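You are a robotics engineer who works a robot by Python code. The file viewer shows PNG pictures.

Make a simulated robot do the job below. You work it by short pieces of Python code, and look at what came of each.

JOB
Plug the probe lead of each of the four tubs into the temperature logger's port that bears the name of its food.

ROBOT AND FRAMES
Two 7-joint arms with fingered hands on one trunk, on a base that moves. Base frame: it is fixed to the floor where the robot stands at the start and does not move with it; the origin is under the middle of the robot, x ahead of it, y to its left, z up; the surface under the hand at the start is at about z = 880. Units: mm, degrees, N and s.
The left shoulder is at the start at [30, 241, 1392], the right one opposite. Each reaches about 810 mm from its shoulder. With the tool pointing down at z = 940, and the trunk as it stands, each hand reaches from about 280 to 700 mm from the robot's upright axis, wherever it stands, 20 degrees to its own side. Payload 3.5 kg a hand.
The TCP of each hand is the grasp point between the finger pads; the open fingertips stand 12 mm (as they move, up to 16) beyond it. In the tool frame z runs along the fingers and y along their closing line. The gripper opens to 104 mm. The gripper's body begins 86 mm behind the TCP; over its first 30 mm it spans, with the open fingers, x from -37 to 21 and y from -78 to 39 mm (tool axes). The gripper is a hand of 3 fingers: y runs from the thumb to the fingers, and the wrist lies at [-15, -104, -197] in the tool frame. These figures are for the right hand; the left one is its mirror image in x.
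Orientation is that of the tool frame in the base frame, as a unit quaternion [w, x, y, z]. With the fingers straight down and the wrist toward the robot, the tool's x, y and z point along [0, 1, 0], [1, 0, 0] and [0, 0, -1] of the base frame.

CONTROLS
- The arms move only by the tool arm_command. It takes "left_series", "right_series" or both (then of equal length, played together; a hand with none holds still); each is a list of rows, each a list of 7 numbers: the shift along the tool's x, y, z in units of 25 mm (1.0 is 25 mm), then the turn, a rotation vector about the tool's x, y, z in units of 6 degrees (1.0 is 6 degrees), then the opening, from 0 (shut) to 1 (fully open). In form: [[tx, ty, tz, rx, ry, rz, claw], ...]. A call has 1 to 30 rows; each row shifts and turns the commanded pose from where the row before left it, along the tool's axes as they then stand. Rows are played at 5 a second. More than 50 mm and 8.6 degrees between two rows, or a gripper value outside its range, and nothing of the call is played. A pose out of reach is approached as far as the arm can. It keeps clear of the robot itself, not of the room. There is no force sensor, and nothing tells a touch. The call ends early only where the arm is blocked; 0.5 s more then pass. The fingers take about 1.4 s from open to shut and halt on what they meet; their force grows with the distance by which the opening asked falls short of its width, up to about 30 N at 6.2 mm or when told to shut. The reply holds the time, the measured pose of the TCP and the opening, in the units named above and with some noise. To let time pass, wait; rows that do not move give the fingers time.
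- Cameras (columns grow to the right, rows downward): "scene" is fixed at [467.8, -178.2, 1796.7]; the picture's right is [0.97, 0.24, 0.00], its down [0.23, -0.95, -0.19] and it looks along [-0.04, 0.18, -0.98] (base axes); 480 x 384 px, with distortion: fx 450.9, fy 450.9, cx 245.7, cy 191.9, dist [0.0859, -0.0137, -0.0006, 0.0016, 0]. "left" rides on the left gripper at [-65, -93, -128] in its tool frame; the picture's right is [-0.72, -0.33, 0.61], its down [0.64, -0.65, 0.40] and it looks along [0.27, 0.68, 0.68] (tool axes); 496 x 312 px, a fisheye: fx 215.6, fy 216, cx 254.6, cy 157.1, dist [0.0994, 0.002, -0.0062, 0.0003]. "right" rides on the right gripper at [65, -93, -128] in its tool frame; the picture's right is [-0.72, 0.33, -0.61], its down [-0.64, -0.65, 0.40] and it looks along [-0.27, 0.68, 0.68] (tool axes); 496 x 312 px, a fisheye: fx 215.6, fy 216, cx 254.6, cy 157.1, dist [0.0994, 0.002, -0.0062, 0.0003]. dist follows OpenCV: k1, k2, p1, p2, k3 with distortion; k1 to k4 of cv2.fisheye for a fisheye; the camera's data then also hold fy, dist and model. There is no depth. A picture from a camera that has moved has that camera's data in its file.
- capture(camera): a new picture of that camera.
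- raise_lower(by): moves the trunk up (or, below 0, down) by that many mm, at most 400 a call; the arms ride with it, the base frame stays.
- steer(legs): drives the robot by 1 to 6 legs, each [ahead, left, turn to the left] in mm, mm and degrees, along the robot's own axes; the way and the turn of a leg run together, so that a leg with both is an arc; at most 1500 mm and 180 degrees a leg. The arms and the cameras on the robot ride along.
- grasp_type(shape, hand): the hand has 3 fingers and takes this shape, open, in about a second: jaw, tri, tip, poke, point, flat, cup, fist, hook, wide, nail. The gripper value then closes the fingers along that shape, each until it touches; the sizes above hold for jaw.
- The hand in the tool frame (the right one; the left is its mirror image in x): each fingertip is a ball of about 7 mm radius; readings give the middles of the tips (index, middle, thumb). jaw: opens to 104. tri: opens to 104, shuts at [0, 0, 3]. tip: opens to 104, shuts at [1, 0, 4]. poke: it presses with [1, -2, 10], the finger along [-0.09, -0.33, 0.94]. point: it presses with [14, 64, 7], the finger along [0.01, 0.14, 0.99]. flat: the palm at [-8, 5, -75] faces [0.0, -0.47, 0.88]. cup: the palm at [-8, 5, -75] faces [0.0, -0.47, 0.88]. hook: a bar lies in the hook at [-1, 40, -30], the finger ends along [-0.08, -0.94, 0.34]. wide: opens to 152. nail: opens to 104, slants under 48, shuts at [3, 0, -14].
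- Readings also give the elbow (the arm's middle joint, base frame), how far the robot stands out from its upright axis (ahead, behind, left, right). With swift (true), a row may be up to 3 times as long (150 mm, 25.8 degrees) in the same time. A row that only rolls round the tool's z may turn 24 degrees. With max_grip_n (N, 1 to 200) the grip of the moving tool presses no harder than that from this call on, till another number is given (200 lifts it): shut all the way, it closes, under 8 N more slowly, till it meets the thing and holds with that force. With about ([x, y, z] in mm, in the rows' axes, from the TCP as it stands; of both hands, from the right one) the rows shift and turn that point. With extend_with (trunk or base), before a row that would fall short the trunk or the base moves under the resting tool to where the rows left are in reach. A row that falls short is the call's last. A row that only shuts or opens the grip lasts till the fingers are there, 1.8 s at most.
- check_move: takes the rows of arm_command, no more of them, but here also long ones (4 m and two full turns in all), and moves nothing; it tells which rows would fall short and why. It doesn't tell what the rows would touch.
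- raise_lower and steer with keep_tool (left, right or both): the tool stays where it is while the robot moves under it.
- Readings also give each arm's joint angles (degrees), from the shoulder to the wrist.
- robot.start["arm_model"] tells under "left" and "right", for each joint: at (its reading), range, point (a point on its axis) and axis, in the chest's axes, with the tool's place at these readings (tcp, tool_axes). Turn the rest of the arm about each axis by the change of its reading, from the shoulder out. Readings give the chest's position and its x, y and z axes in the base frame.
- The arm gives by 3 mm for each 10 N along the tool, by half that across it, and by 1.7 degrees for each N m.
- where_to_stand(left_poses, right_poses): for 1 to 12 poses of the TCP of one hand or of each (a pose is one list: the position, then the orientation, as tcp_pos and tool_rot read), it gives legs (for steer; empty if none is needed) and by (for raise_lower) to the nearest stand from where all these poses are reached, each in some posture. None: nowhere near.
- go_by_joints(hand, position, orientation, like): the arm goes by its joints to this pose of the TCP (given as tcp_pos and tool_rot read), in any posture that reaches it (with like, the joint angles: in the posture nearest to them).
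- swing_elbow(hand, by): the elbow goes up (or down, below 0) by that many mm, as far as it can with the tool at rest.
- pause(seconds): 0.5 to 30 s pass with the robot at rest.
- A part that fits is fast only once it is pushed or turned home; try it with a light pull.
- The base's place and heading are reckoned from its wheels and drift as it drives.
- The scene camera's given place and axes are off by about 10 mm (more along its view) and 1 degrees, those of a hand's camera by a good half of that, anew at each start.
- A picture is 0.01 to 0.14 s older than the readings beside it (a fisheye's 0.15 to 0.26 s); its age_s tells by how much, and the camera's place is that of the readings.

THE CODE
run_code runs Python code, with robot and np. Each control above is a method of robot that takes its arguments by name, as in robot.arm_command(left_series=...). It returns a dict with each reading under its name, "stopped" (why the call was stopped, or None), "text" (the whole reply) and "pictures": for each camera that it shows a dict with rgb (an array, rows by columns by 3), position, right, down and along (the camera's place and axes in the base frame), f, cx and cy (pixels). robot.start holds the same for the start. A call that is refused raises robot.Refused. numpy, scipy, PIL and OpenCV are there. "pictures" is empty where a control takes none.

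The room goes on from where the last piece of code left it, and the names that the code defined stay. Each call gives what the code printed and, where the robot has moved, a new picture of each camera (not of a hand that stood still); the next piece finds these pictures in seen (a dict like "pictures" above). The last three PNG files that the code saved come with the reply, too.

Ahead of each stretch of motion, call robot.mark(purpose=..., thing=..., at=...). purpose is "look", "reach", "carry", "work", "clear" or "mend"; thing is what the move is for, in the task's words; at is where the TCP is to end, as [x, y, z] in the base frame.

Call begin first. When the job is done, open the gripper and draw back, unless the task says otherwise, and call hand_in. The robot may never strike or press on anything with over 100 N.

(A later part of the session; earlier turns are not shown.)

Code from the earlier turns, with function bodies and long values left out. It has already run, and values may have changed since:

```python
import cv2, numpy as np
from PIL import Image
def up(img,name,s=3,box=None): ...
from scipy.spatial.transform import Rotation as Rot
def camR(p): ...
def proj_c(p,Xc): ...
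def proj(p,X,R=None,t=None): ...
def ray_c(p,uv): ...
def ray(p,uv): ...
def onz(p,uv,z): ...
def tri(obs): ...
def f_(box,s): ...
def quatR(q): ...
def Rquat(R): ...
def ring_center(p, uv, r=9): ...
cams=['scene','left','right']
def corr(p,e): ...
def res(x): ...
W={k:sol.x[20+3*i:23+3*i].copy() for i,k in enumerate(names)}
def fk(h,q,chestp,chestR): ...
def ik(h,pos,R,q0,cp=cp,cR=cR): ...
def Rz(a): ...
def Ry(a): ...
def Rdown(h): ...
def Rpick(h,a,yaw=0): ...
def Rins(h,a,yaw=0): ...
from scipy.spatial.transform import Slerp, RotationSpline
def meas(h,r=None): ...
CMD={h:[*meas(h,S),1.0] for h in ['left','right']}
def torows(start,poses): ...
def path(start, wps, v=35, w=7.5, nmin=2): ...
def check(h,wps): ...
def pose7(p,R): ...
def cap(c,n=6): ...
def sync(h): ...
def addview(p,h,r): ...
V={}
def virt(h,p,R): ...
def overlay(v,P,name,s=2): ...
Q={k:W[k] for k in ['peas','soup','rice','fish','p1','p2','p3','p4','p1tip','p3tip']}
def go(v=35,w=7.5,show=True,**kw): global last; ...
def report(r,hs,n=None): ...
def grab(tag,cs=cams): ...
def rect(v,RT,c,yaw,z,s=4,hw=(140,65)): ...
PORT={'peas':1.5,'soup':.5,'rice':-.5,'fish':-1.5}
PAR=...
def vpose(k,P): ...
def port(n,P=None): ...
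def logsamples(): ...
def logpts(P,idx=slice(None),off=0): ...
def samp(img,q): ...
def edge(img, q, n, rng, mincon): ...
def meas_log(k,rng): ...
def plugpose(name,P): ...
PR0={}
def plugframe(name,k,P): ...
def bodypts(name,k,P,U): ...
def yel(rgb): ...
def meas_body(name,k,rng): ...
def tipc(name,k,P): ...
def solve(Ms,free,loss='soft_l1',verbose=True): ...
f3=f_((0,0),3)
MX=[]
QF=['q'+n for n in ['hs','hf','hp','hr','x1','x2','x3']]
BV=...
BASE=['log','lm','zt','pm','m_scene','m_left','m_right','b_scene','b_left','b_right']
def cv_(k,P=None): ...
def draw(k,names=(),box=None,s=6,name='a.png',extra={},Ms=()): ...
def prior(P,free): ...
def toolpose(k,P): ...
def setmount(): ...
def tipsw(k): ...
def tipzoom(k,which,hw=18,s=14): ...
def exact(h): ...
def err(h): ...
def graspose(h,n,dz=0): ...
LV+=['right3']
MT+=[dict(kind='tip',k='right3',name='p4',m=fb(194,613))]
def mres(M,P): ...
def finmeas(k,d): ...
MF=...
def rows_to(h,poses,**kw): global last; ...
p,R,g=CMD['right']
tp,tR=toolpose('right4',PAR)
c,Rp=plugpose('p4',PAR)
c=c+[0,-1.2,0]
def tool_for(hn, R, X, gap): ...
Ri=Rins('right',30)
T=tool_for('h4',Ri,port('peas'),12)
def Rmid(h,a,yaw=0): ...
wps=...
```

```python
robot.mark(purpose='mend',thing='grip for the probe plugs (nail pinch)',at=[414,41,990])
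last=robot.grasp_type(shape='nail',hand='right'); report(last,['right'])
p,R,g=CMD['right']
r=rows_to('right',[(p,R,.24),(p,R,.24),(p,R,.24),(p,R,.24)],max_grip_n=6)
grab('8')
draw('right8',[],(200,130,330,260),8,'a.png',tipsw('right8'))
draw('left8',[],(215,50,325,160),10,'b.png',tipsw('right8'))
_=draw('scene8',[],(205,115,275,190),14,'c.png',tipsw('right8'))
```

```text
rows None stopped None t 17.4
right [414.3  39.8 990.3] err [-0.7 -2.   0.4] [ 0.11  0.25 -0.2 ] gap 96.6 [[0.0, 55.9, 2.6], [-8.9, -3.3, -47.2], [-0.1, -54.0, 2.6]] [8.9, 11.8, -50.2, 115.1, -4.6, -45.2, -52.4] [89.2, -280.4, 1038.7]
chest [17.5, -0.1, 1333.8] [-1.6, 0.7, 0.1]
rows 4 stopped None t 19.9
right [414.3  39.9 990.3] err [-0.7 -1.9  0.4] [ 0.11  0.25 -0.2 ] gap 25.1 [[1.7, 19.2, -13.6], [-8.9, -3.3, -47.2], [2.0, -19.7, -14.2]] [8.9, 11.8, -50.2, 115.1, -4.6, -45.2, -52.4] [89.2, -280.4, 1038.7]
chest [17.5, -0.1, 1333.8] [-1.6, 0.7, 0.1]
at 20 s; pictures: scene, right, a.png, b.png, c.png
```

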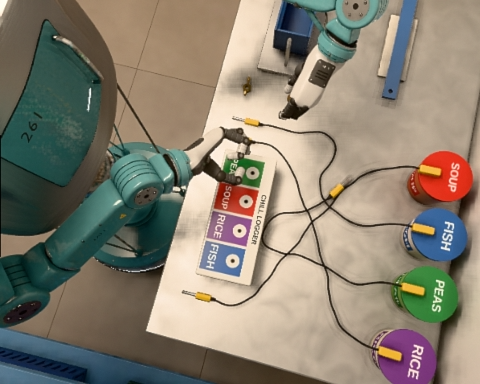

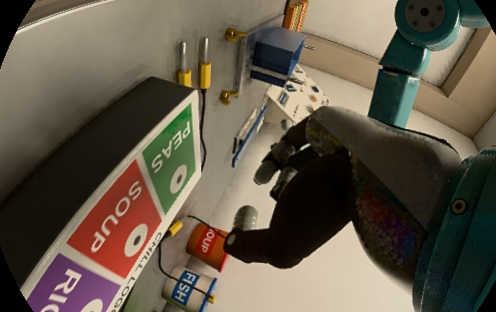

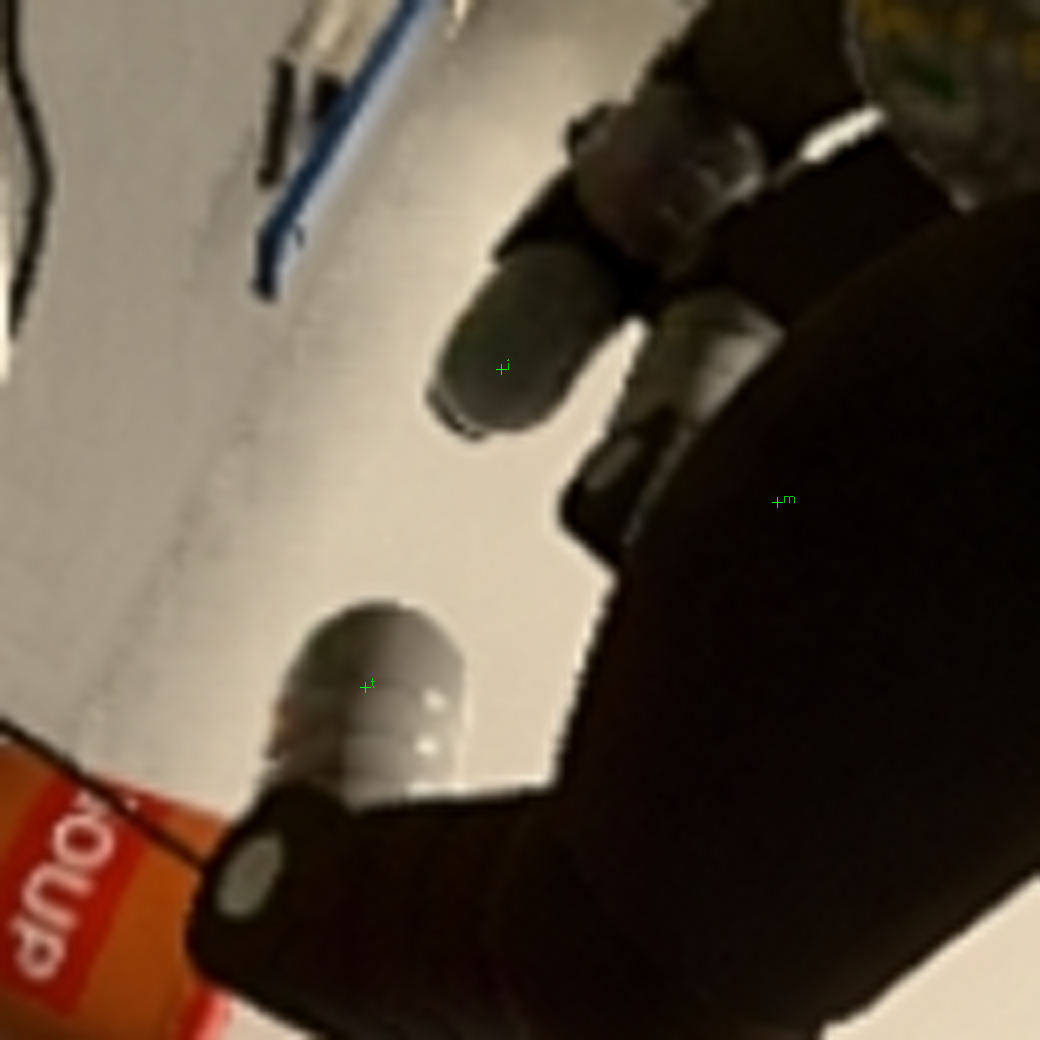

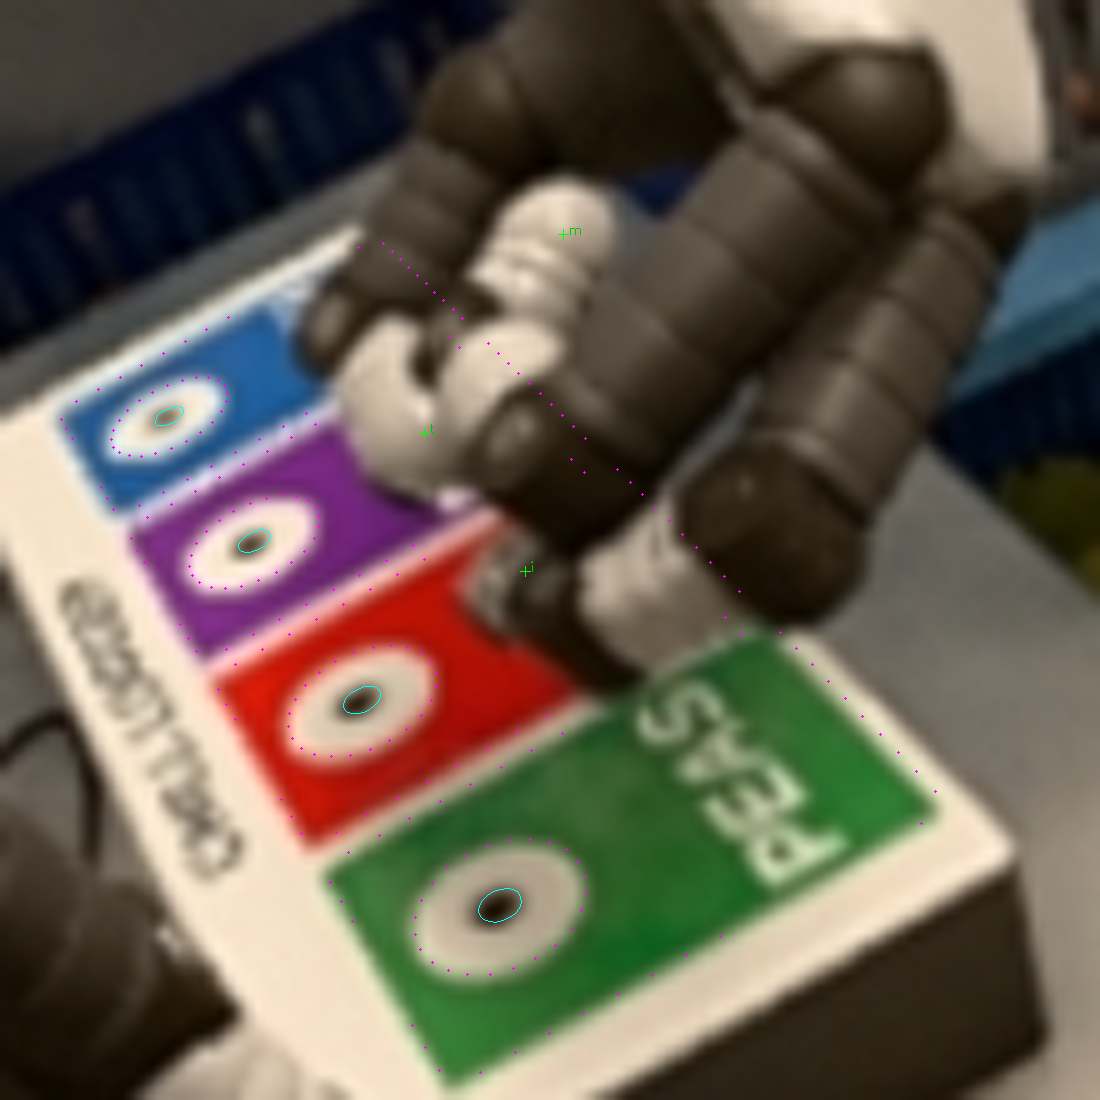

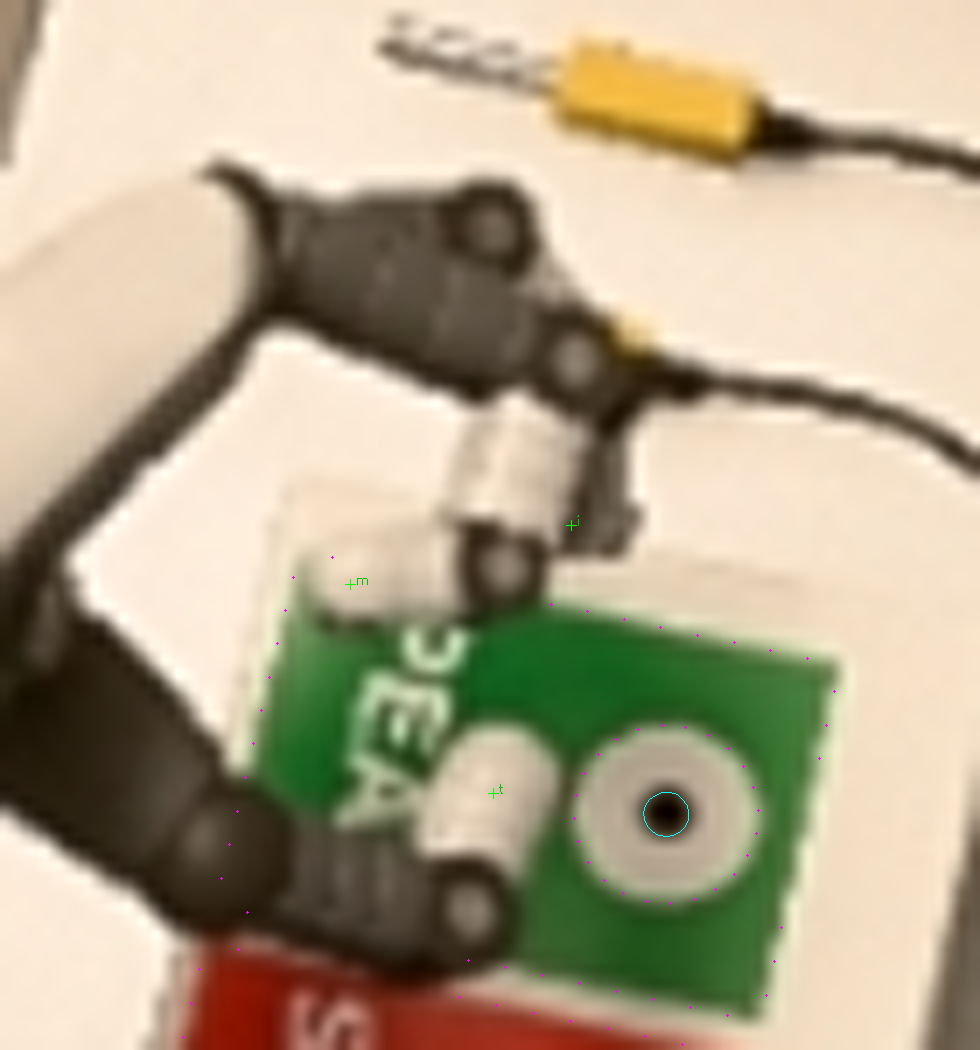

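```python
gs=f_((205,115),14);gl=f_((215,50),10);gr=f_((200,130),8)
tp,tR=toolpose('right8',PAR)
for n,o in {'midPIP':[('scene8',gs(575,358)),('left8',gl(508,432))],'idxPIP':[('scene8',gs(490,222)),('left8',gl(742,487))],'thIP':[('scene8',gs(468,908)),('left8',gl(325,325))],
 'thtip':[('scene8',gs(495,785)),('right8',gr(375,690))],'inail':[('scene8',gs(600,548)),('right8',gr(455,417))],'midMCP':[('scene8',gs(240,300)),('left8',gl(870,110))]}.items():
    X,e=tri([(cv_(k),uv) for k,uv in o]); print(n,(tR.T@(X-tp)).round(1),e)
g=f_((250,130),8); g2=f_((140,190),10)
X,e=tri([(cv_('scene7'),g(692,487)),(cv_('right7'),g2(356,388))]); print(X,e)
za=PAR['zt'][0]+6.5
c=onz(cv_('scene7'),g(692,487),za); t=onz(cv_('scene7'),g(795,385),za); print(c,t)
PAR['p4b']=np.array([c[0],c[1],np.degrees(np.arctan2(c[1]-t[1],c[0]-t[0]))]); print(PAR['p4b'])
# blue box and wing nuts near the left hand
for a,b in [((825,92),(400*1.5,510*1.5)),((925,105),(0,0))][:1]:
    print(tri([(cv_('scene0'),f3(*a)),(cv_('left1'),np.array([228.5,268.]))]))
print(onz(cv_('scene0'),f3(822,140),880),onz(cv_('scene0'),f3(920,163),880),onz(cv_('scene0'),f3(740,263),885),onz(cv_('scene0'),f3(875,293),885))
up(V['left1']['rgb'],'a.png',8,(140,220,320,312))
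```

```text
midPIP [-20.9  33.4 -29.3] [array([0.3, 0.1]), array([ 0.5, -0.3])]
idxPIP [ -5.8  51.4 -40.2] [array([0., 0.]), array([ 0., -0.])]
thIP [ -9.3 -38.5 -17.5] [array([0.6, 0.2]), array([ 0.7, -0.4])]
thtip [  1.1 -19.1 -14.5] [array([0. , 0.2]), array([ 0.3, -0.4])]
inail [ 1.2 16.8 -7.9] [array([0.2, 0.5]), array([ 0.8, -1.1])]
midMCP [ -7.8  27.7 -76.1] [array([-1.6, -1.1]), array([-2.9,  1.6])]
[596.75848087  55.71375497 889.53205274] [array([ 0. , -0.1]), array([-0.1,  0.1])]
[597.15902017  56.12751908 886.92649955] [617.48607266  89.56315415 886.92649955]
[ 597.15902017   56.12751908 -121.2973322 ]
(array([404.36465511, 305.14202026, 969.82885936]), [array([ 2.1, 13.3]), array([-12.7,  10.8])])
[392.04478137 348.54613959 880.        ] [467.55141961 347.672318   880.        ] [357.08331811 236.40887396 885.        ] [458.84460958 237.35981809 885.        ]
at 20 s; pictures: a.png
```

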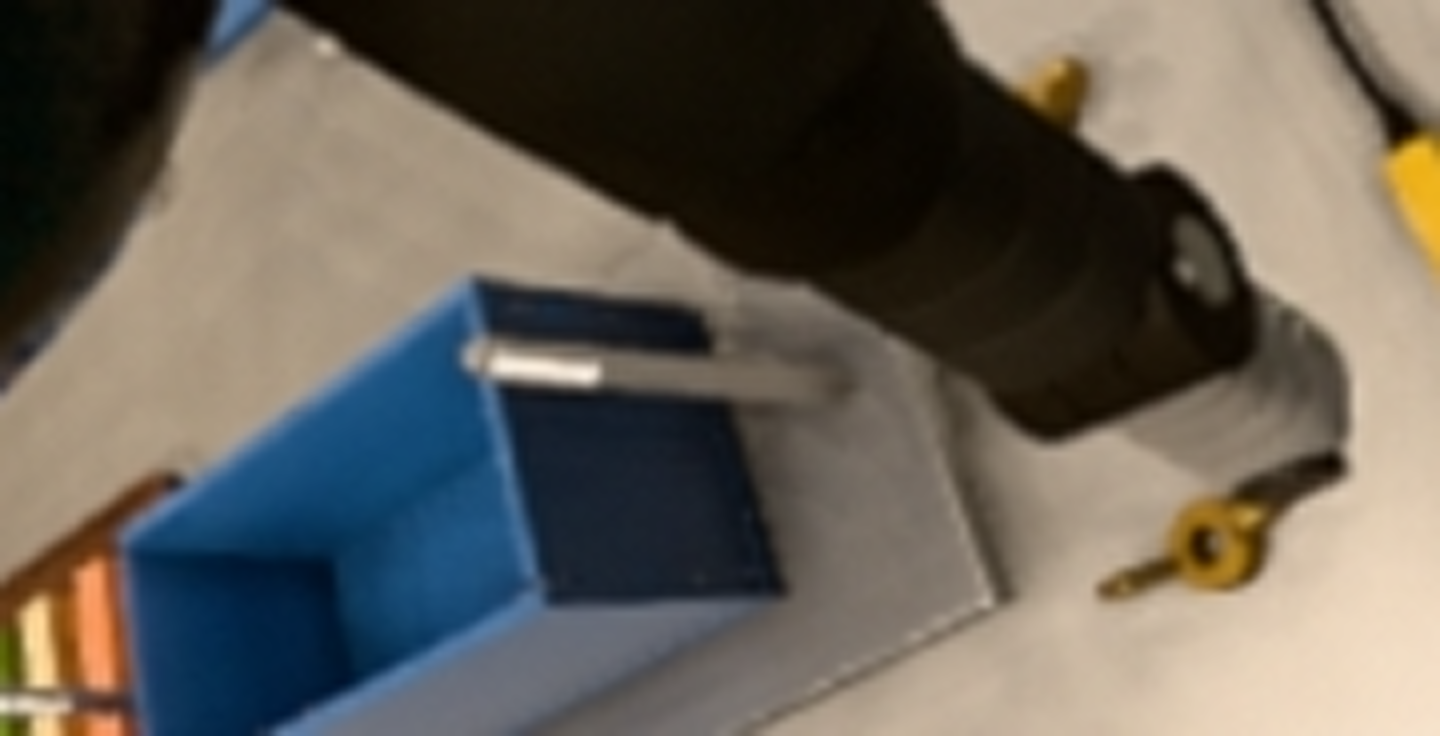

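```python
print(tri([(cv_('scene0'),f3(868,118)),(cv_('left1'),f_((140,220),8)(475,357))]))
HS=np.array([[2,20,-10,9],[2,-20,-10,9],[3,51,-40,10],[-12,33,-29,10],[14,30,-76,12],[-15,30,-76,12],[-8,-5,-100,30],[0,-38,-18,10],[0,-45,-60,15],[0,-40,-90,22],[-15,-60,-138,38],[-15,-104,-197,55],[65,-93,-128,25],[30,-85,-150,14]],float)
def spheres(h,p,R):
    c=HS[:,:3]*([-1,1,1] if h=='left' else 1); return p+c@R.T,HS[:,3]
def clear2(PL,PR):
    out=[]
    for a,b in zip(PL,PR):
        A,ra=spheres('left',*a[:2]);B,rb=spheres('right',*b[:2]); out.append((np.linalg.norm(A[:,None]-B[None],axis=2)-ra[:,None]-rb[None]).min())
    return np.round(out)
def clearlog(h,PS):
    out=[]
    for a in PS:
        A,ra=spheres(h,*a[:2]); lo=np.array([354,-180,800]);hi=np.array([468,80,930.])
        d=np.linalg.norm(np.maximum(0,np.maximum(lo-A,A-hi)),axis=1)-ra
        lo=np.array([304,-325,800]);hi=np.array([900,900,880.5]); d2=np.linalg.norm(np.maximum(0,np.maximum(lo-A,A-hi)),axis=1)-ra
        out.append(min(d.min(),d2.min()))
    return np.round(out)
TILT=25; GP=np.array([2,0,-14.])   # middle between the tips, nail pinch (right hand)
def gpt(h): return GP*([-1,1,1] if h=='left' else 1)
def nailpose(h,n,dz=0,back=2):
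    c,Rp=plugpose(n,PAR); R=Rpick(h,TILT,PAR[n][2]); X=c+Rp[:,0]*back; X[2]=PAR['zt'][0]+9+dz
    return X-R@gpt(h),R
gp,gR=nailpose('right','p4b'); print(gp)
pre=gp-gR[:,2]*40+[0,0,4]
Lobs2=(np.array([445,235,1005.]),Rpick('left',20),.35)
mid=Slerp([0,1],Rot.from_matrix([CMD['right'][1],gR]))(.6).as_matrix()
wr=[(np.array([525,30,985.]),mid,.27),(pre,gR,.27)]
PRr=path(CMD['right'],wr); n=len(PRr); PLl=path(CMD['left'],[Lobs2],nmin=n)
print(n,clear2(PLl,PRr),clear2([Lobs2],[(gp,gR)]),clearlog('right',PRr+[(gp,gR)]))
print(check('right',PRr+[(gp,gR,.27)])); print(check('left',PLl))
overlay(virt('left',*Lobs2[:2]),{**Q,'up':W['peas']+[0,0,50]},'a.png')
Ri=Rins('right',TILT); T=port('peas')+[0,0,58]-Ri@GP
print(check('right',PRr+[(gp,gR,.27),(gp+[0,0,40],gR,0),(np.array([500,40,1020.]),mid,0),(T,Ri,0),(T-[0,0,45],Ri,0)]))
```

```text
(array([427.40411617, 306.02242914, 995.71592646]), [array([-0.1, -0.2]), array([ 0.2, -0.2])])
[598.2520255   57.92538561 875.89295401]
20 [61. 53. 42. 37. 37. 44. 55. 60. 69. 81. 94. 83. 70. 60. 53. 49. 51. 58.
 66. 71.] [66.] [54. 52. 51. 50. 50. 48. 47. 46. 46. 46. 46. 49. 50. 51. 52. 54. 59. 49.
 41. 37. -4.]
every row is in reach
right fingertips at the last pose, as now bent (base frame): [[613.0, 43.0, 888.0], [580.0, 35.0, 913.0], [578.0, 64.0, 889.0]]
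every row is in reach
left fingertips at the last pose, as now bent (base frame): [[444.0, 209.0, 1000.0], [470.0, 238.0, 1045.0], [445.0, 260.0, 1001.0]]
every row is in reach
right fingertips at the last pose, as now bent (base frame): [[419.0, 59.0, 942.0], [394.0, 35.0, 966.0], [418.0, 19.0, 942.0]]
at 20 s; pictures: scene, a.png
```

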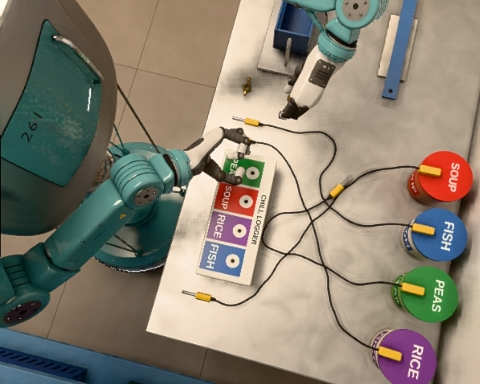

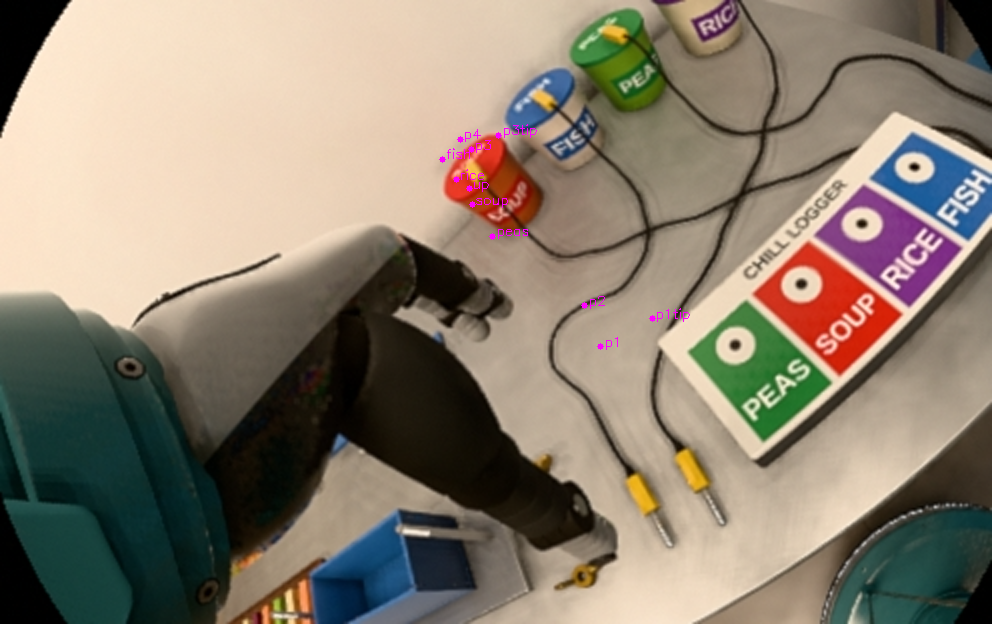

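```python
Lobs2=(np.array([447,224,1008.]),Rpick('left',20),.35)
robot.mark(purpose='mend',thing='fallen plug of the PEAS probe lead',at=gp.round().tolist())
r=go(left=[Lobs2],right=wr)
last=robot.pause(seconds=0.5); err('right'); grab('9')
_=draw('right9',['p4b'],(150,120,330,270),7,'a.png',tipsw('right9'))
```

```text
rows 20 stopped None t 26.0
left [ 445.5  222.  1006.2] err [-1.5 -2.  -1.8] [-0.25 -0.08 -0.07] gap 35.8 [[0.8, 24.8, 4.3], [9.2, -4.5, -46.7], [-0.1, -25.6, 2.6]] [49.7, 28.9, -32.6, 65.5, 84.8, -103.8, -61.3] [250.0, 375.0, 1165.2]
right [589.9  41.9 913.8] err [ 0.4 -1.6 -2.3] [0.01 0.35 0.21] gap 27.3 [[1.8, 20.4, -14.3], [-8.9, -3.3, -47.2], [2.5, -20.4, -15.0]] [58.2, -2.3, -82.0, 53.7, 13.3, -59.7, 113.8] [288.2, -199.1, 1165.4]
chest [17.6, -0.1, 1333.5] [-1.6, 0.7, 0.1]
right exact [589.41  40.89 912.39] err [-0.06 -2.59 -3.76] [-0.14  0.36  0.24]
at 26 s; pictures: scene, right, left, a.png
```

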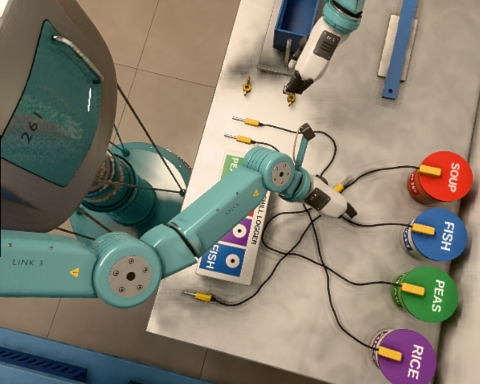

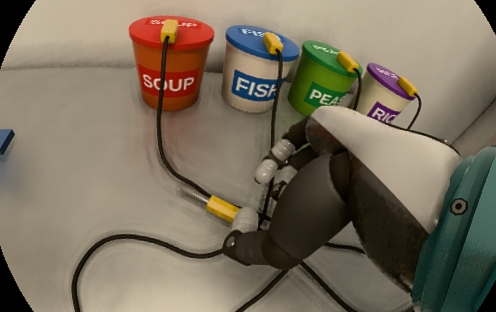

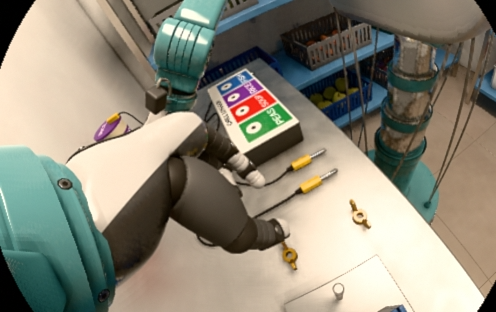

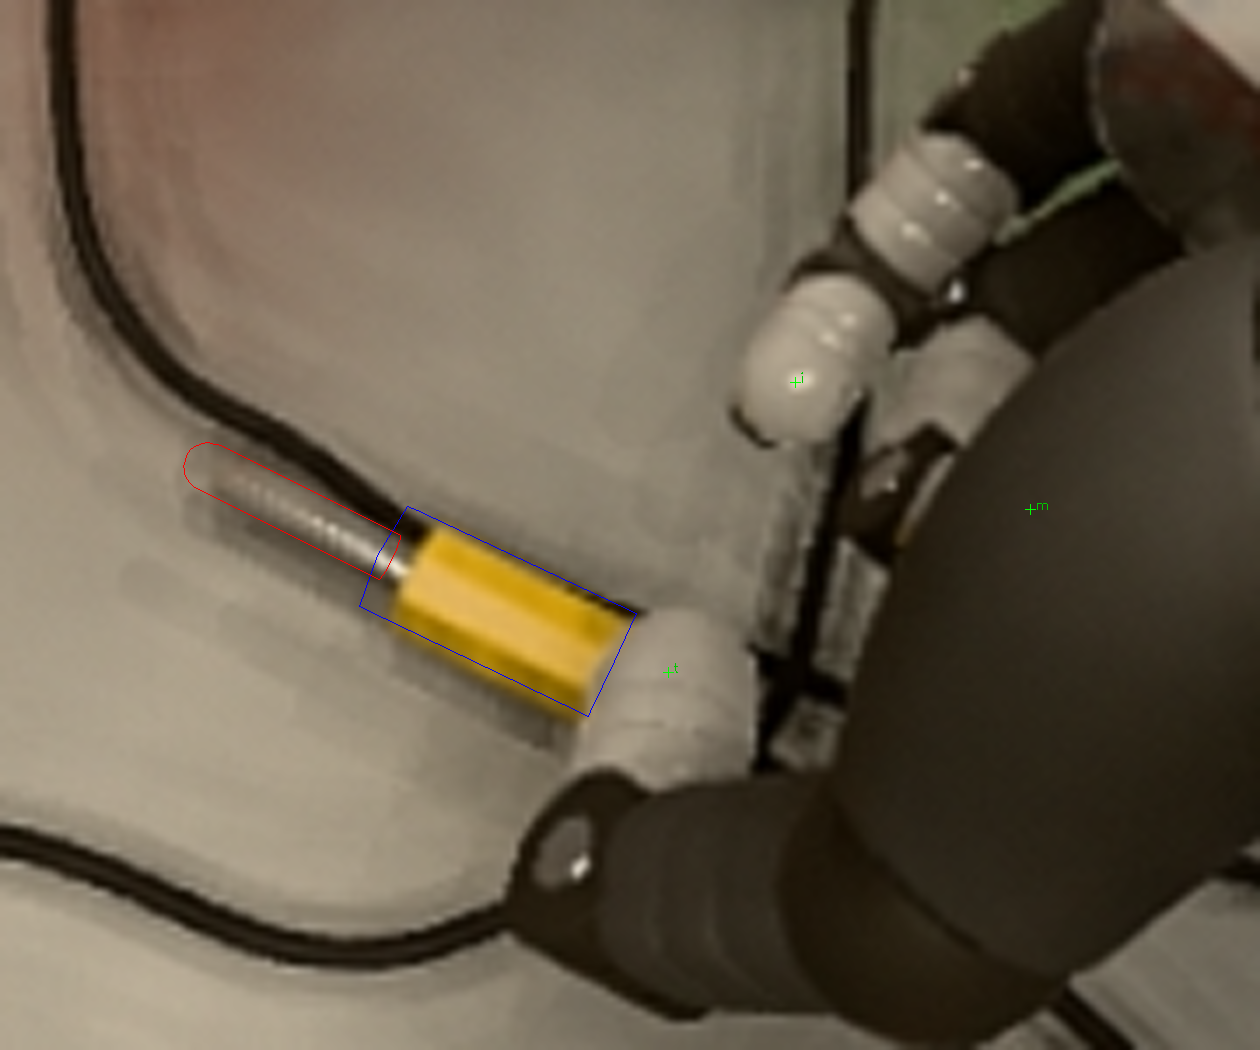

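```python
setmount()
LV+=['right8','left8','left9']
for k in ['right8','left8','left9','right9']: PAR['v_'+k]=np.zeros(6)
_p2=prior
def prior(P,free):
    r=list(_p2(P,[k for k in free if k[:2]!='v_']))
    for k in free:
        if k[:2]=='v_': r+=list(P[k]/[.5,.5,.5,.08,.08,.08])
    return np.array(r)
BV['p4b']=['scene8','scene9'][:1]+['right9','right8']
MT+=[]
for rng in [2.0,1.2]:
    ML=[meas_log(k,rng) for k in LV]; MB=[meas_body(n,k,rng+.5) for n in BV if n!='p4b' for k in BV[n]]
    s=solve(ML+MB+MX+MT+MF,BASE+[n for n in BV if n!='p4b']+QF+['v_'+k for k in LV[1:]],verbose=rng<1.3)
for M in ML: r=mres(M,PAR); print(M['kind'],M['k'],M.get('name'),len(r),np.sqrt((r**2).mean()).round(2),end=' | ')
g=f_((250,130),8); g9=f_((150,120),7)
print(onz(cv_('scene8'),g(692,487),887),onz(cv_('scene8'),g(735,448),887),onz(cv_('right9'),g9(410,577),887),onz(cv_('right9'),g9(225,483),887))
Image.fromarray(np.hstack([draw(k,['p4b'],(315,165,365,215),12,None) for k in ['scene8','scene9']])).save('a.png')
```

```text
log [422.1  -50.98 929.54   1.74] [0.26 0.28 0.4  0.06]
lm [ 60.11  13.18  27.3  -60.72  19.88] [0.07 0.06 0.06 0.1  0.08]
zt [880.5] [0.49]
pm [31.43  8.15 29.49  3.1 ] [0.27 0.15 0.23 0.1 ]
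m_scene [  4.29  -0.74 -19.76   0.95  -0.78  -0.48] [3.79 2.01 1.06 0.12 0.24 0.08]
m_left [-4.19 -1.67 -5.89  0.42 -0.51  0.41] [0.46 0.63 0.61 0.08 0.07 0.08]
m_right [ 5.19 -0.37  0.52  0.15  0.1   0.12] [0.44 0.4  0.43 0.07 0.06 0.06]
b_scene [-0.1   0.69] [0.04 0.09]
b_left [-0.18  0.61] [0.04 0.1 ]
b_right [-0.14  0.67] [0.04 0.12]
p1 [388.41 159.52  -0.  ] [0.39 0.4  0.38]
p2 [381.55 117.48  -1.94] [0.37 0.37 0.38]
p3 [ 384.13 -222.45    0.5 ] [0.35 0.32 0.35]
p4 [ 3.8807e+02 -2.7124e+02  6.0000e-02] [0.34 0.33 0.28]
qhs [744.82 112.67 978.74] [1.43 1.21 1.88]
qhf [ 7.5122e+02 -5.9000e-01  9.7978e+02] [1.41 0.98 1.85]
qhp [ 751.56 -110.72  978.96] [1.37 0.85 1.84]
qhr [ 731.66 -228.18  978.36] [1.32 0.87 1.85]
qx1 [591.28  19.36 882.53] [1.01 0.97 1.36]
qx2 [546.27 -64.91 882.46] [0.88 0.81 1.32]
qx3 [ 585.41 -133.15  882.36] [0.96 0.82 1.35]
v_left0 [-0.19  0.22  0.26  0.08  0.02  0.1 ] [0.38 0.39 0.36 0.06 0.06 0.05]
v_right0 [-0.11 -0.12 -0.49 -0.   -0.09  0.  ] [0.39 0.4  0.39 0.06 0.06 0.06]
v_left1 [ 0.59  0.3   0.16 -0.03  0.1   0.1 ] [0.37 0.38 0.36 0.06 0.06 0.05]
v_right1 [-0.06  0.19  0.57  0.05  0.04 -0.07] [0.37 0.38 0.38 0.06 0.06 0.06]
v_left2 [-0.43 -0.49  0.27 -0.12 -0.2  -0.24] [0.37 0.36 0.38 0.06 0.06 0.06]
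v_right2 [ 0.07  0.29 -0.57 -0.05  0.08  0.11] [0.37 0.35 0.33 0.06 0.06 0.06]
v_right3 [ 0.13 -0.31  0.2   0.   -0.02  0.01] [0.37 0.36 0.35 0.06 0.06 0.06]
v_right8 [ 0.05 -0.06  0.3   0.01  0.   -0.05] [0.36 0.4  0.37 0.06 0.06 0.06]
v_left8 [-0.42 -0.45 -0.16  0.05 -0.03  0.  ] [0.38 0.37 0.43 0.06 0.06 0.07]
v_left9 [ 0.38  0.39 -0.62  0.04  0.1   0.05] [0.39 0.38 0.44 0.06 0.06 0.07]
log scene0 None 220 0.33 | log left0 None 229 0.31 | log right0 None 113 0.37 | log left1 None 224 0.34 | log right1 None 92 0.38 | log left2 None 159 0.4 | log right2 None 149 0.36 | log right3 None 107 0.4 | log right8 None 109 0.49 | log left8 None 123 0.37 | log left9 None 122 0.36 | [596.58192402  55.21947191 887.        ] [605.22057251  68.17795676 887.        ] [602.37740172  66.98169442 887.        ] [616.50792063  89.85250312 887.        ]
at 26 s; pictures: a.png
```

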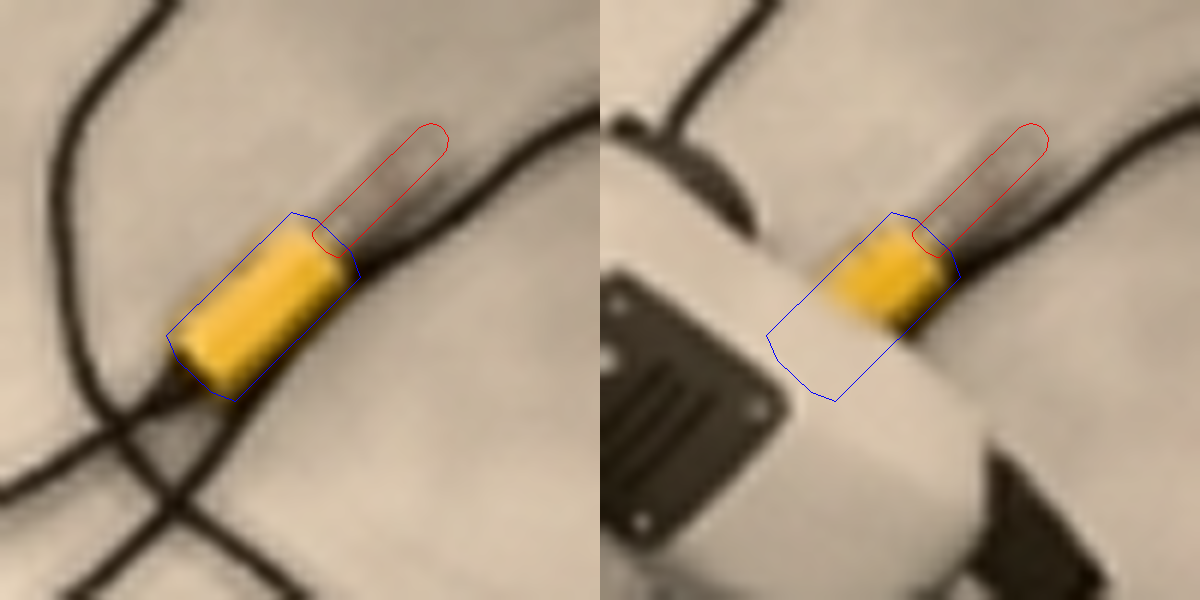

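```python
PAR['pm']=np.array([30.,7.5,30.,3.0]); BASE.remove('pm')
PAR['p4b']=np.array([594.5,54.2,-121.6])
gp,gR=nailpose('right','p4b'); e=err('right'); g1=gp-e*[1,1,.9]
robot.mark(purpose='mend',thing='fallen plug of the PEAS probe lead',at=gp.round().tolist())
ps=path(CMD['right'],[(g1+[-1.5,-2.5,12],gR,.27),(g1,gR,.27)],v=12)
r=rows_to('right',ps+[ps[-1]]); err('right'); grab('10',['right']); print(tipsw('right10'))
_=draw('right10',['p4b'],(170,130,310,270),7,'a.png',tipsw('right10'))
```

```text
right exact [589.38  40.82 912.59] err [-0.09 -2.66 -3.55] [-0.14  0.37  0.27]
rows 6 stopped None t 27.7
right [594.8  56.6 878.1] err [-0.9 -2.1 -1.1] [-0.08  0.48  0.01] gap 27.3 [[1.8, 20.4, -14.3], [-8.9, -3.3, -47.2], [2.5, -20.4, -15.0]] [58.1, -11.6, -86.9, 34.7, 15.0, -49.5, 116.0] [277.6, -148.9, 1167.2]
chest [18.6, -0.0, 1331.9] [-1.6, 0.7, 0.1]
right exact [595.4   56.79 878.84] err [-0.3  -1.86 -0.32] [-0.11  0.32  0.13]
{'i': array([610.56831362,  42.40629426, 892.50383254]), 'm': array([578.17344704,  34.69798349, 917.9939201 ]), 't': array([575.95189757,  63.99696333, 893.58399387])}
at 28 s; pictures: scene, right, a.png
```

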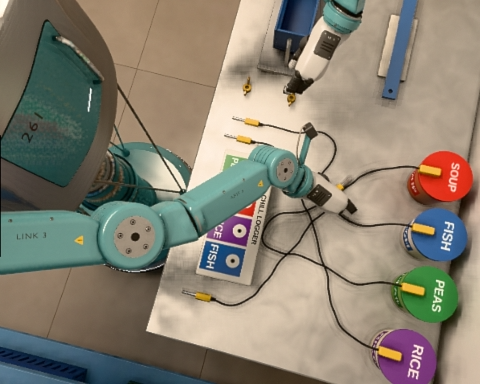

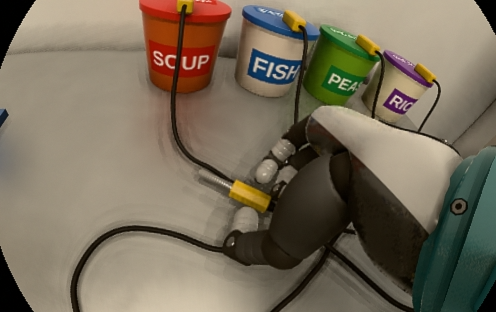

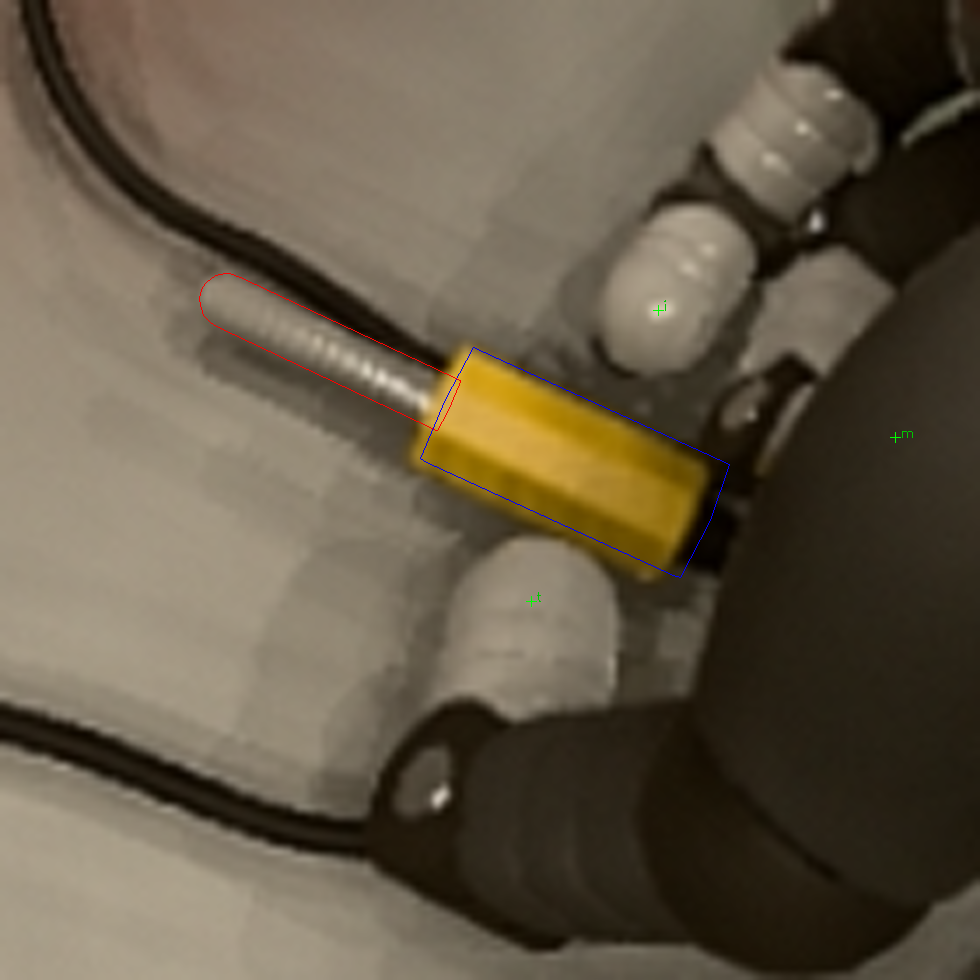

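```python
HEX=np.array([[sx*.5,np.cos(t)/np.cos(np.pi/8),np.sin(t)/np.cos(np.pi/8)] for sx in(-1,1) for t in np.radians(np.arange(22.5,360,45))])  # pm[1] = half the width across flats
def plugpose(name,P):
    p=P[name]
    if len(p)==3: return np.array([p[0],p[1],P['zt'][0]+P['pm'][1]]),Rz(p[2])
    return p[:3],Rot.from_rotvec(np.radians(p[3:])).as_matrix()@PR0[name]
PAR['pm']=np.array([30.,6.8,30.,3.0])
for c in cams: PAR['b_'+c][1]=0
BV.pop('p4b')
for rng in [1.5,1.2]:
    ML=[meas_log(k,rng) for k in LV]; MB=[meas_body(n,k,rng+.5) for n in BV for k in BV[n]]
    s=solve(ML+MB+MX+MT+MF,BASE+['pm']+list(BV)+QF+['v_'+k for k in LV[1:]],verbose=False)
for k in BASE+['pm']+list(BV): print(k,PAR[k].round(2))
for M in MB: r=mres(M,PAR); print(M['k'],M.get('name'),len(r),np.sqrt((r**2).mean()).round(2),end=' | ')
for rng in [3,1.5]:
    Mb=[meas_body('p4b','right10',rng)]; s=solve(Mb,['p4b'])
tp,tR=toolpose('right10',PAR)
c,Rp=plugpose('p4b',PAR)
g=f_((170,130),7)
print('FISH lead in plug frame',[(Rp.T@(onz(cv_('right10'),g(*uv),882.3)-c)).round(1) for uv in [(0,718),(200,790),(360,835)]])
g=f_((250,130),8)
print([(Rp.T@(onz(cv_('scene8'),g(*uv),882.3)-c)).round(1) for uv in [(570,365),(560,420),(570,510),(600,570),(640,615)]])
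print('SOUP',[(Rp.T@(onz(cv_('scene8'),g(*uv),882.3)-c)).round(1) for uv in [(830,420),(760,470),(700,530),(670,575)]])
print({n:(Rp.T@(X-c)).round(1) for n,X in tipsw('right10').items()},(Rp.T@(tp+tR@[-1,-38.5,-17.5]-c)).round(1))
draw('right10',['p4b'],(190,155,290,235),11,'a.png',Ms=Mb); _=draw('right3',['p4'],(185,170,285,240),11,'b.png')
```

```text
log [422.02 -50.96 929.44   1.74]
lm [ 60.1   13.18  27.3  -60.72  19.89]
zt [880.85]
m_scene [  3.34  -0.71 -19.39   0.96  -0.73  -0.49]
m_left [-4.13 -1.67 -5.84  0.41 -0.51  0.43]
m_right [ 5.12 -0.54  0.49  0.1   0.1   0.11]
b_scene [-0.1   0.17]
b_left [-0.18  0.11]
b_right [-0.15  0.02]
pm [30.29  6.47 30.01  3.1 ]
p1 [3.8821e+02 1.5956e+02 6.0000e-02]
p2 [381.6  117.47  -1.97]
p3 [ 384.01 -222.21    0.57]
p4 [ 3.8777e+02 -2.7124e+02 -1.7000e-01]
scene0 p1 22 0.43 | left0 p1 31 0.2 | left1 p1 38 0.34 | left2 p1 46 0.31 | scene0 p2 23 0.42 | left0 p2 32 0.26 | left1 p2 40 0.29 | left2 p2 42 0.36 | scene0 p3 26 0.32 | right0 p3 34 0.13 | right1 p3 43 0.22 | right2 p3 49 0.42 | scene0 p4 26 0.38 | right0 p4 34 0.17 | right1 p4 41 0.16 | right2 p4 58 0.9 | right3 p4 78 0.91 | p4b [ 594.46   55.85 -122.24] [0.08 0.1  0.47]
p4b [ 594.58   55.97 -122.01] [0.08 0.09 0.45]
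FISH lead in plug frame [array([-37.3, -50.1,  -5. ]), array([-17.5, -47.3,  -5. ]), array([ -2.3, -44.4,  -5. ])]
[array([ -2.4, -43.3,  -5. ]), array([ 10.2, -34.6,  -5. ]), array([ 25.6, -15.8,  -5. ]), array([31.5,  0.9, -5. ]), array([32.6, 16.4, -5. ])]
SOUP [array([-40.7,  14.3,  -5. ]), array([-17.8,  11. ,  -5. ]), array([ 5.1, 11.4, -5. ]), array([19.3, 14.3, -5. ])]
{'i': array([ 3. , 20.7,  5.2]), 'm': array([26.7, -2.6, 30.7]), 't': array([  3.1, -20. ,   6.3])} [  7.5 -38.1   7.1]
at 28 s; pictures: a.png, b.png
```

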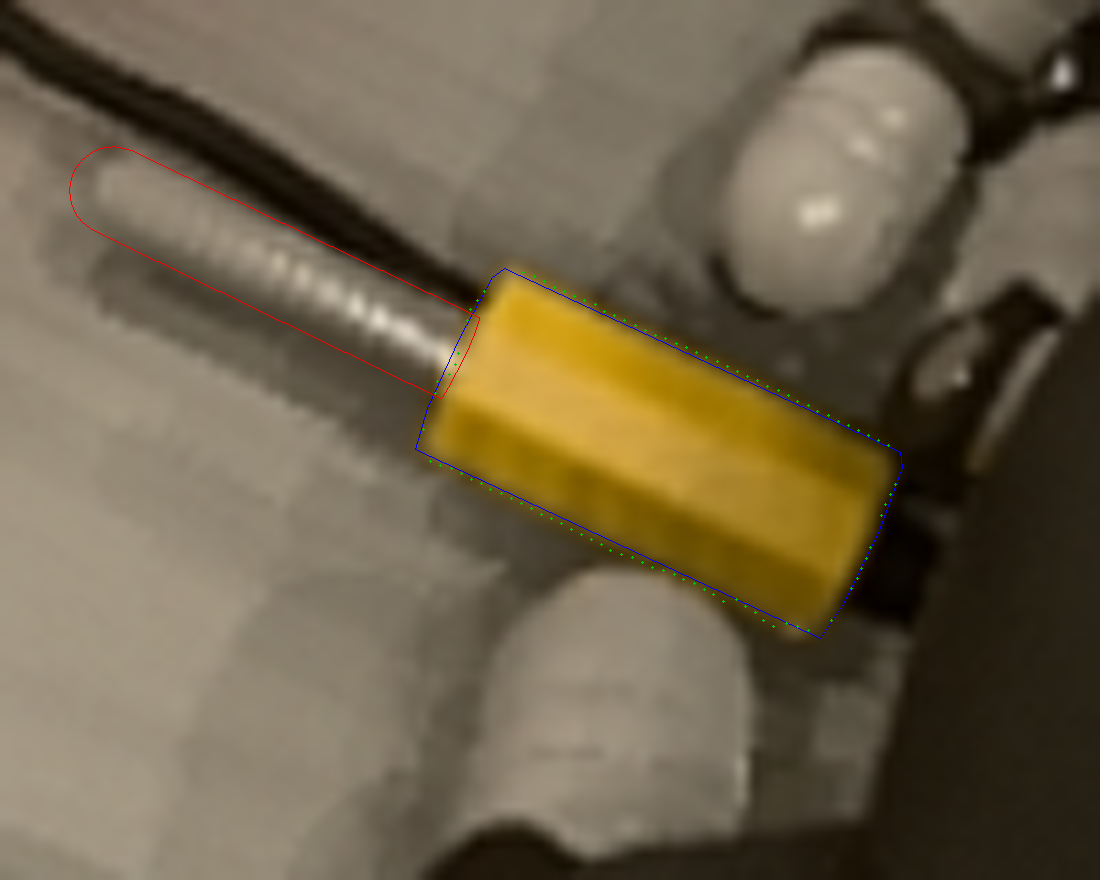

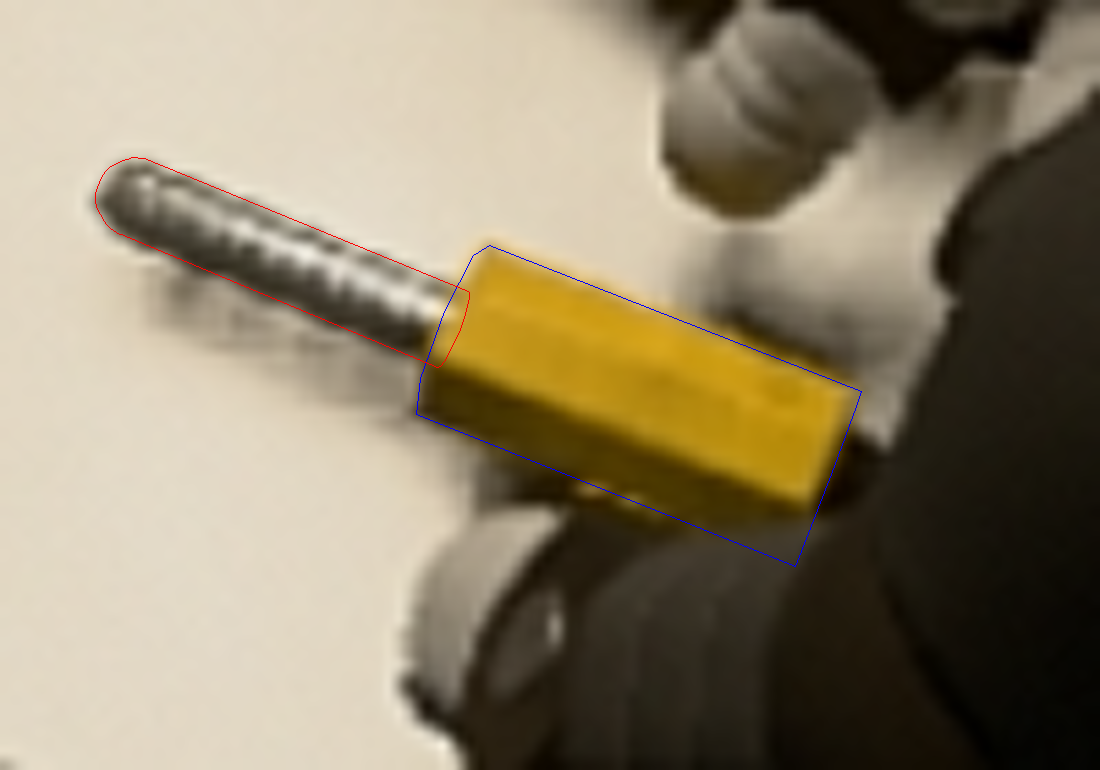

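```python
p,R,g=CMD['right']; p1=p+Rp@[-1,-.3,0]+[0,0,-3.7]
r=rows_to('right',[((p+p1)/2,R,.27),(p1,R,.27),(p1,R,.27),(p1,R,0),(p1,R,0)],max_grip_n=4)
err('right'); grab('11',['right']); print({n:(Rp.T@(X-c)).round(1) for n,X in tipsw('right11').items()})
_=draw('right11',['p4b'],(170,130,310,270),7,'a.png',tipsw('right11'))
```

```text
rows 5 stopped None t 29.9
right [595.2  58.8 875.7] err [-0.8 -0.9  0.2] [-0.12  0.33 -0.03] gap 9.1 [[3.0, 11.3, -12.8], [-9.1, -3.9, -51.0], [2.8, -14.9, -15.5]] [57.9, -13.1, -86.9, 31.6, 14.8, -48.0, 115.8] [277.7, -140.3, 1165.5]
chest [18.3, -0.2, 1331.9] [-1.6, 0.7, 0.1]
right exact [595.27  58.52 875.62] err [-0.7  -1.13  0.15] [-0.12  0.34  0.18]
{'i': array([-0. , 10.6,  1.1]), 'm': array([27.1, -4.2, 30.8]), 't': array([  1.6, -15.6,   3.6])}
at 30 s; pictures: scene, right, a.png
```

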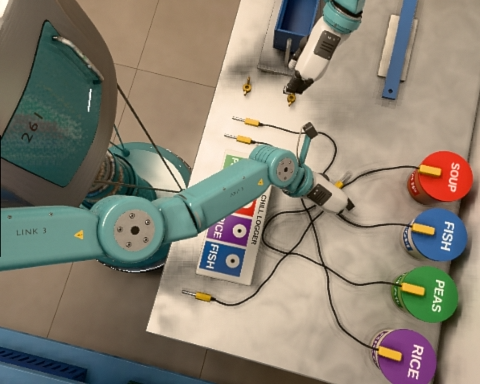

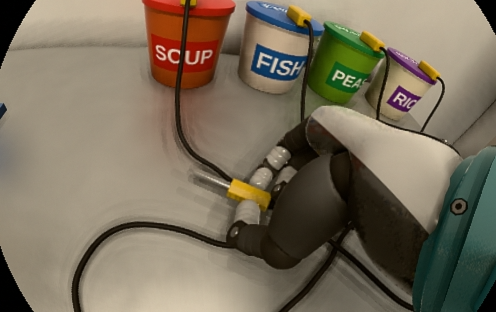

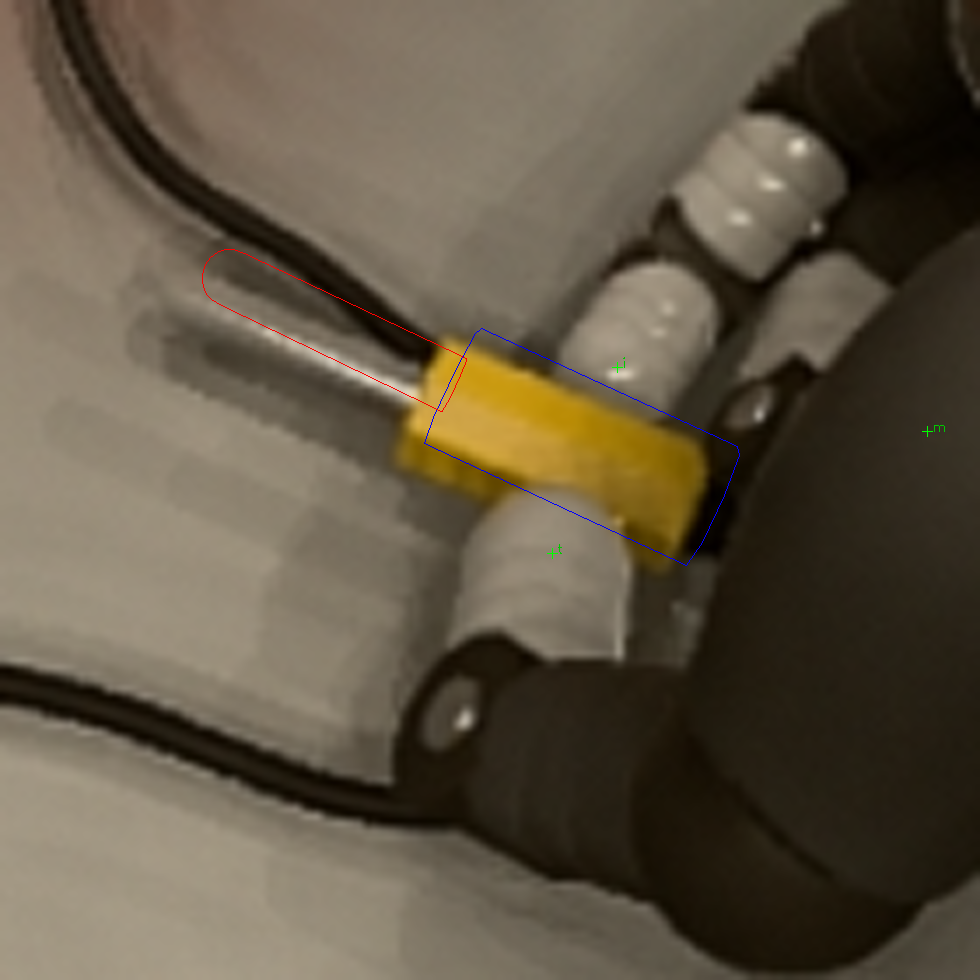

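```python
robot.mark(purpose='carry',thing='plug of the PEAS probe lead',at=[432,40,982])
p,R,g=CMD['right']
r=rows_to('right',[(p+[0,0,z],R,0) for z in (5,13,22,31,38,40,40)])
err('right'); grab('12')
up(np.hstack([V[k]['rgb'][140:270,170:300] for k in['right11','right12']]),'a.png',6)
up(V['scene12']['rgb'],'b.png',8,(250,130,400,290))
```

```text
rows 7 stopped None t 31.6
right [595.9  58.8 913.6] err [-0.1 -0.9 -1.9] [-0.12  0.33 -0.03] gap 8.5 [[2.7, 10.6, -12.3], [-8.8, -3.9, -53.8], [3.5, -13.9, -14.9]] [60.3, -7.1, -84.6, 46.4, 15.9, -57.6, 114.7] [290.6, -173.1, 1173.6]
chest [18.5, -0.1, 1331.9] [-1.6, 0.7, 0.1]
right exact [595.21  58.39 914.23] err [-0.76 -1.27 -1.23] [-0.23  0.4   0.05]
at 32 s; pictures: scene, right, a.png, b.png
```

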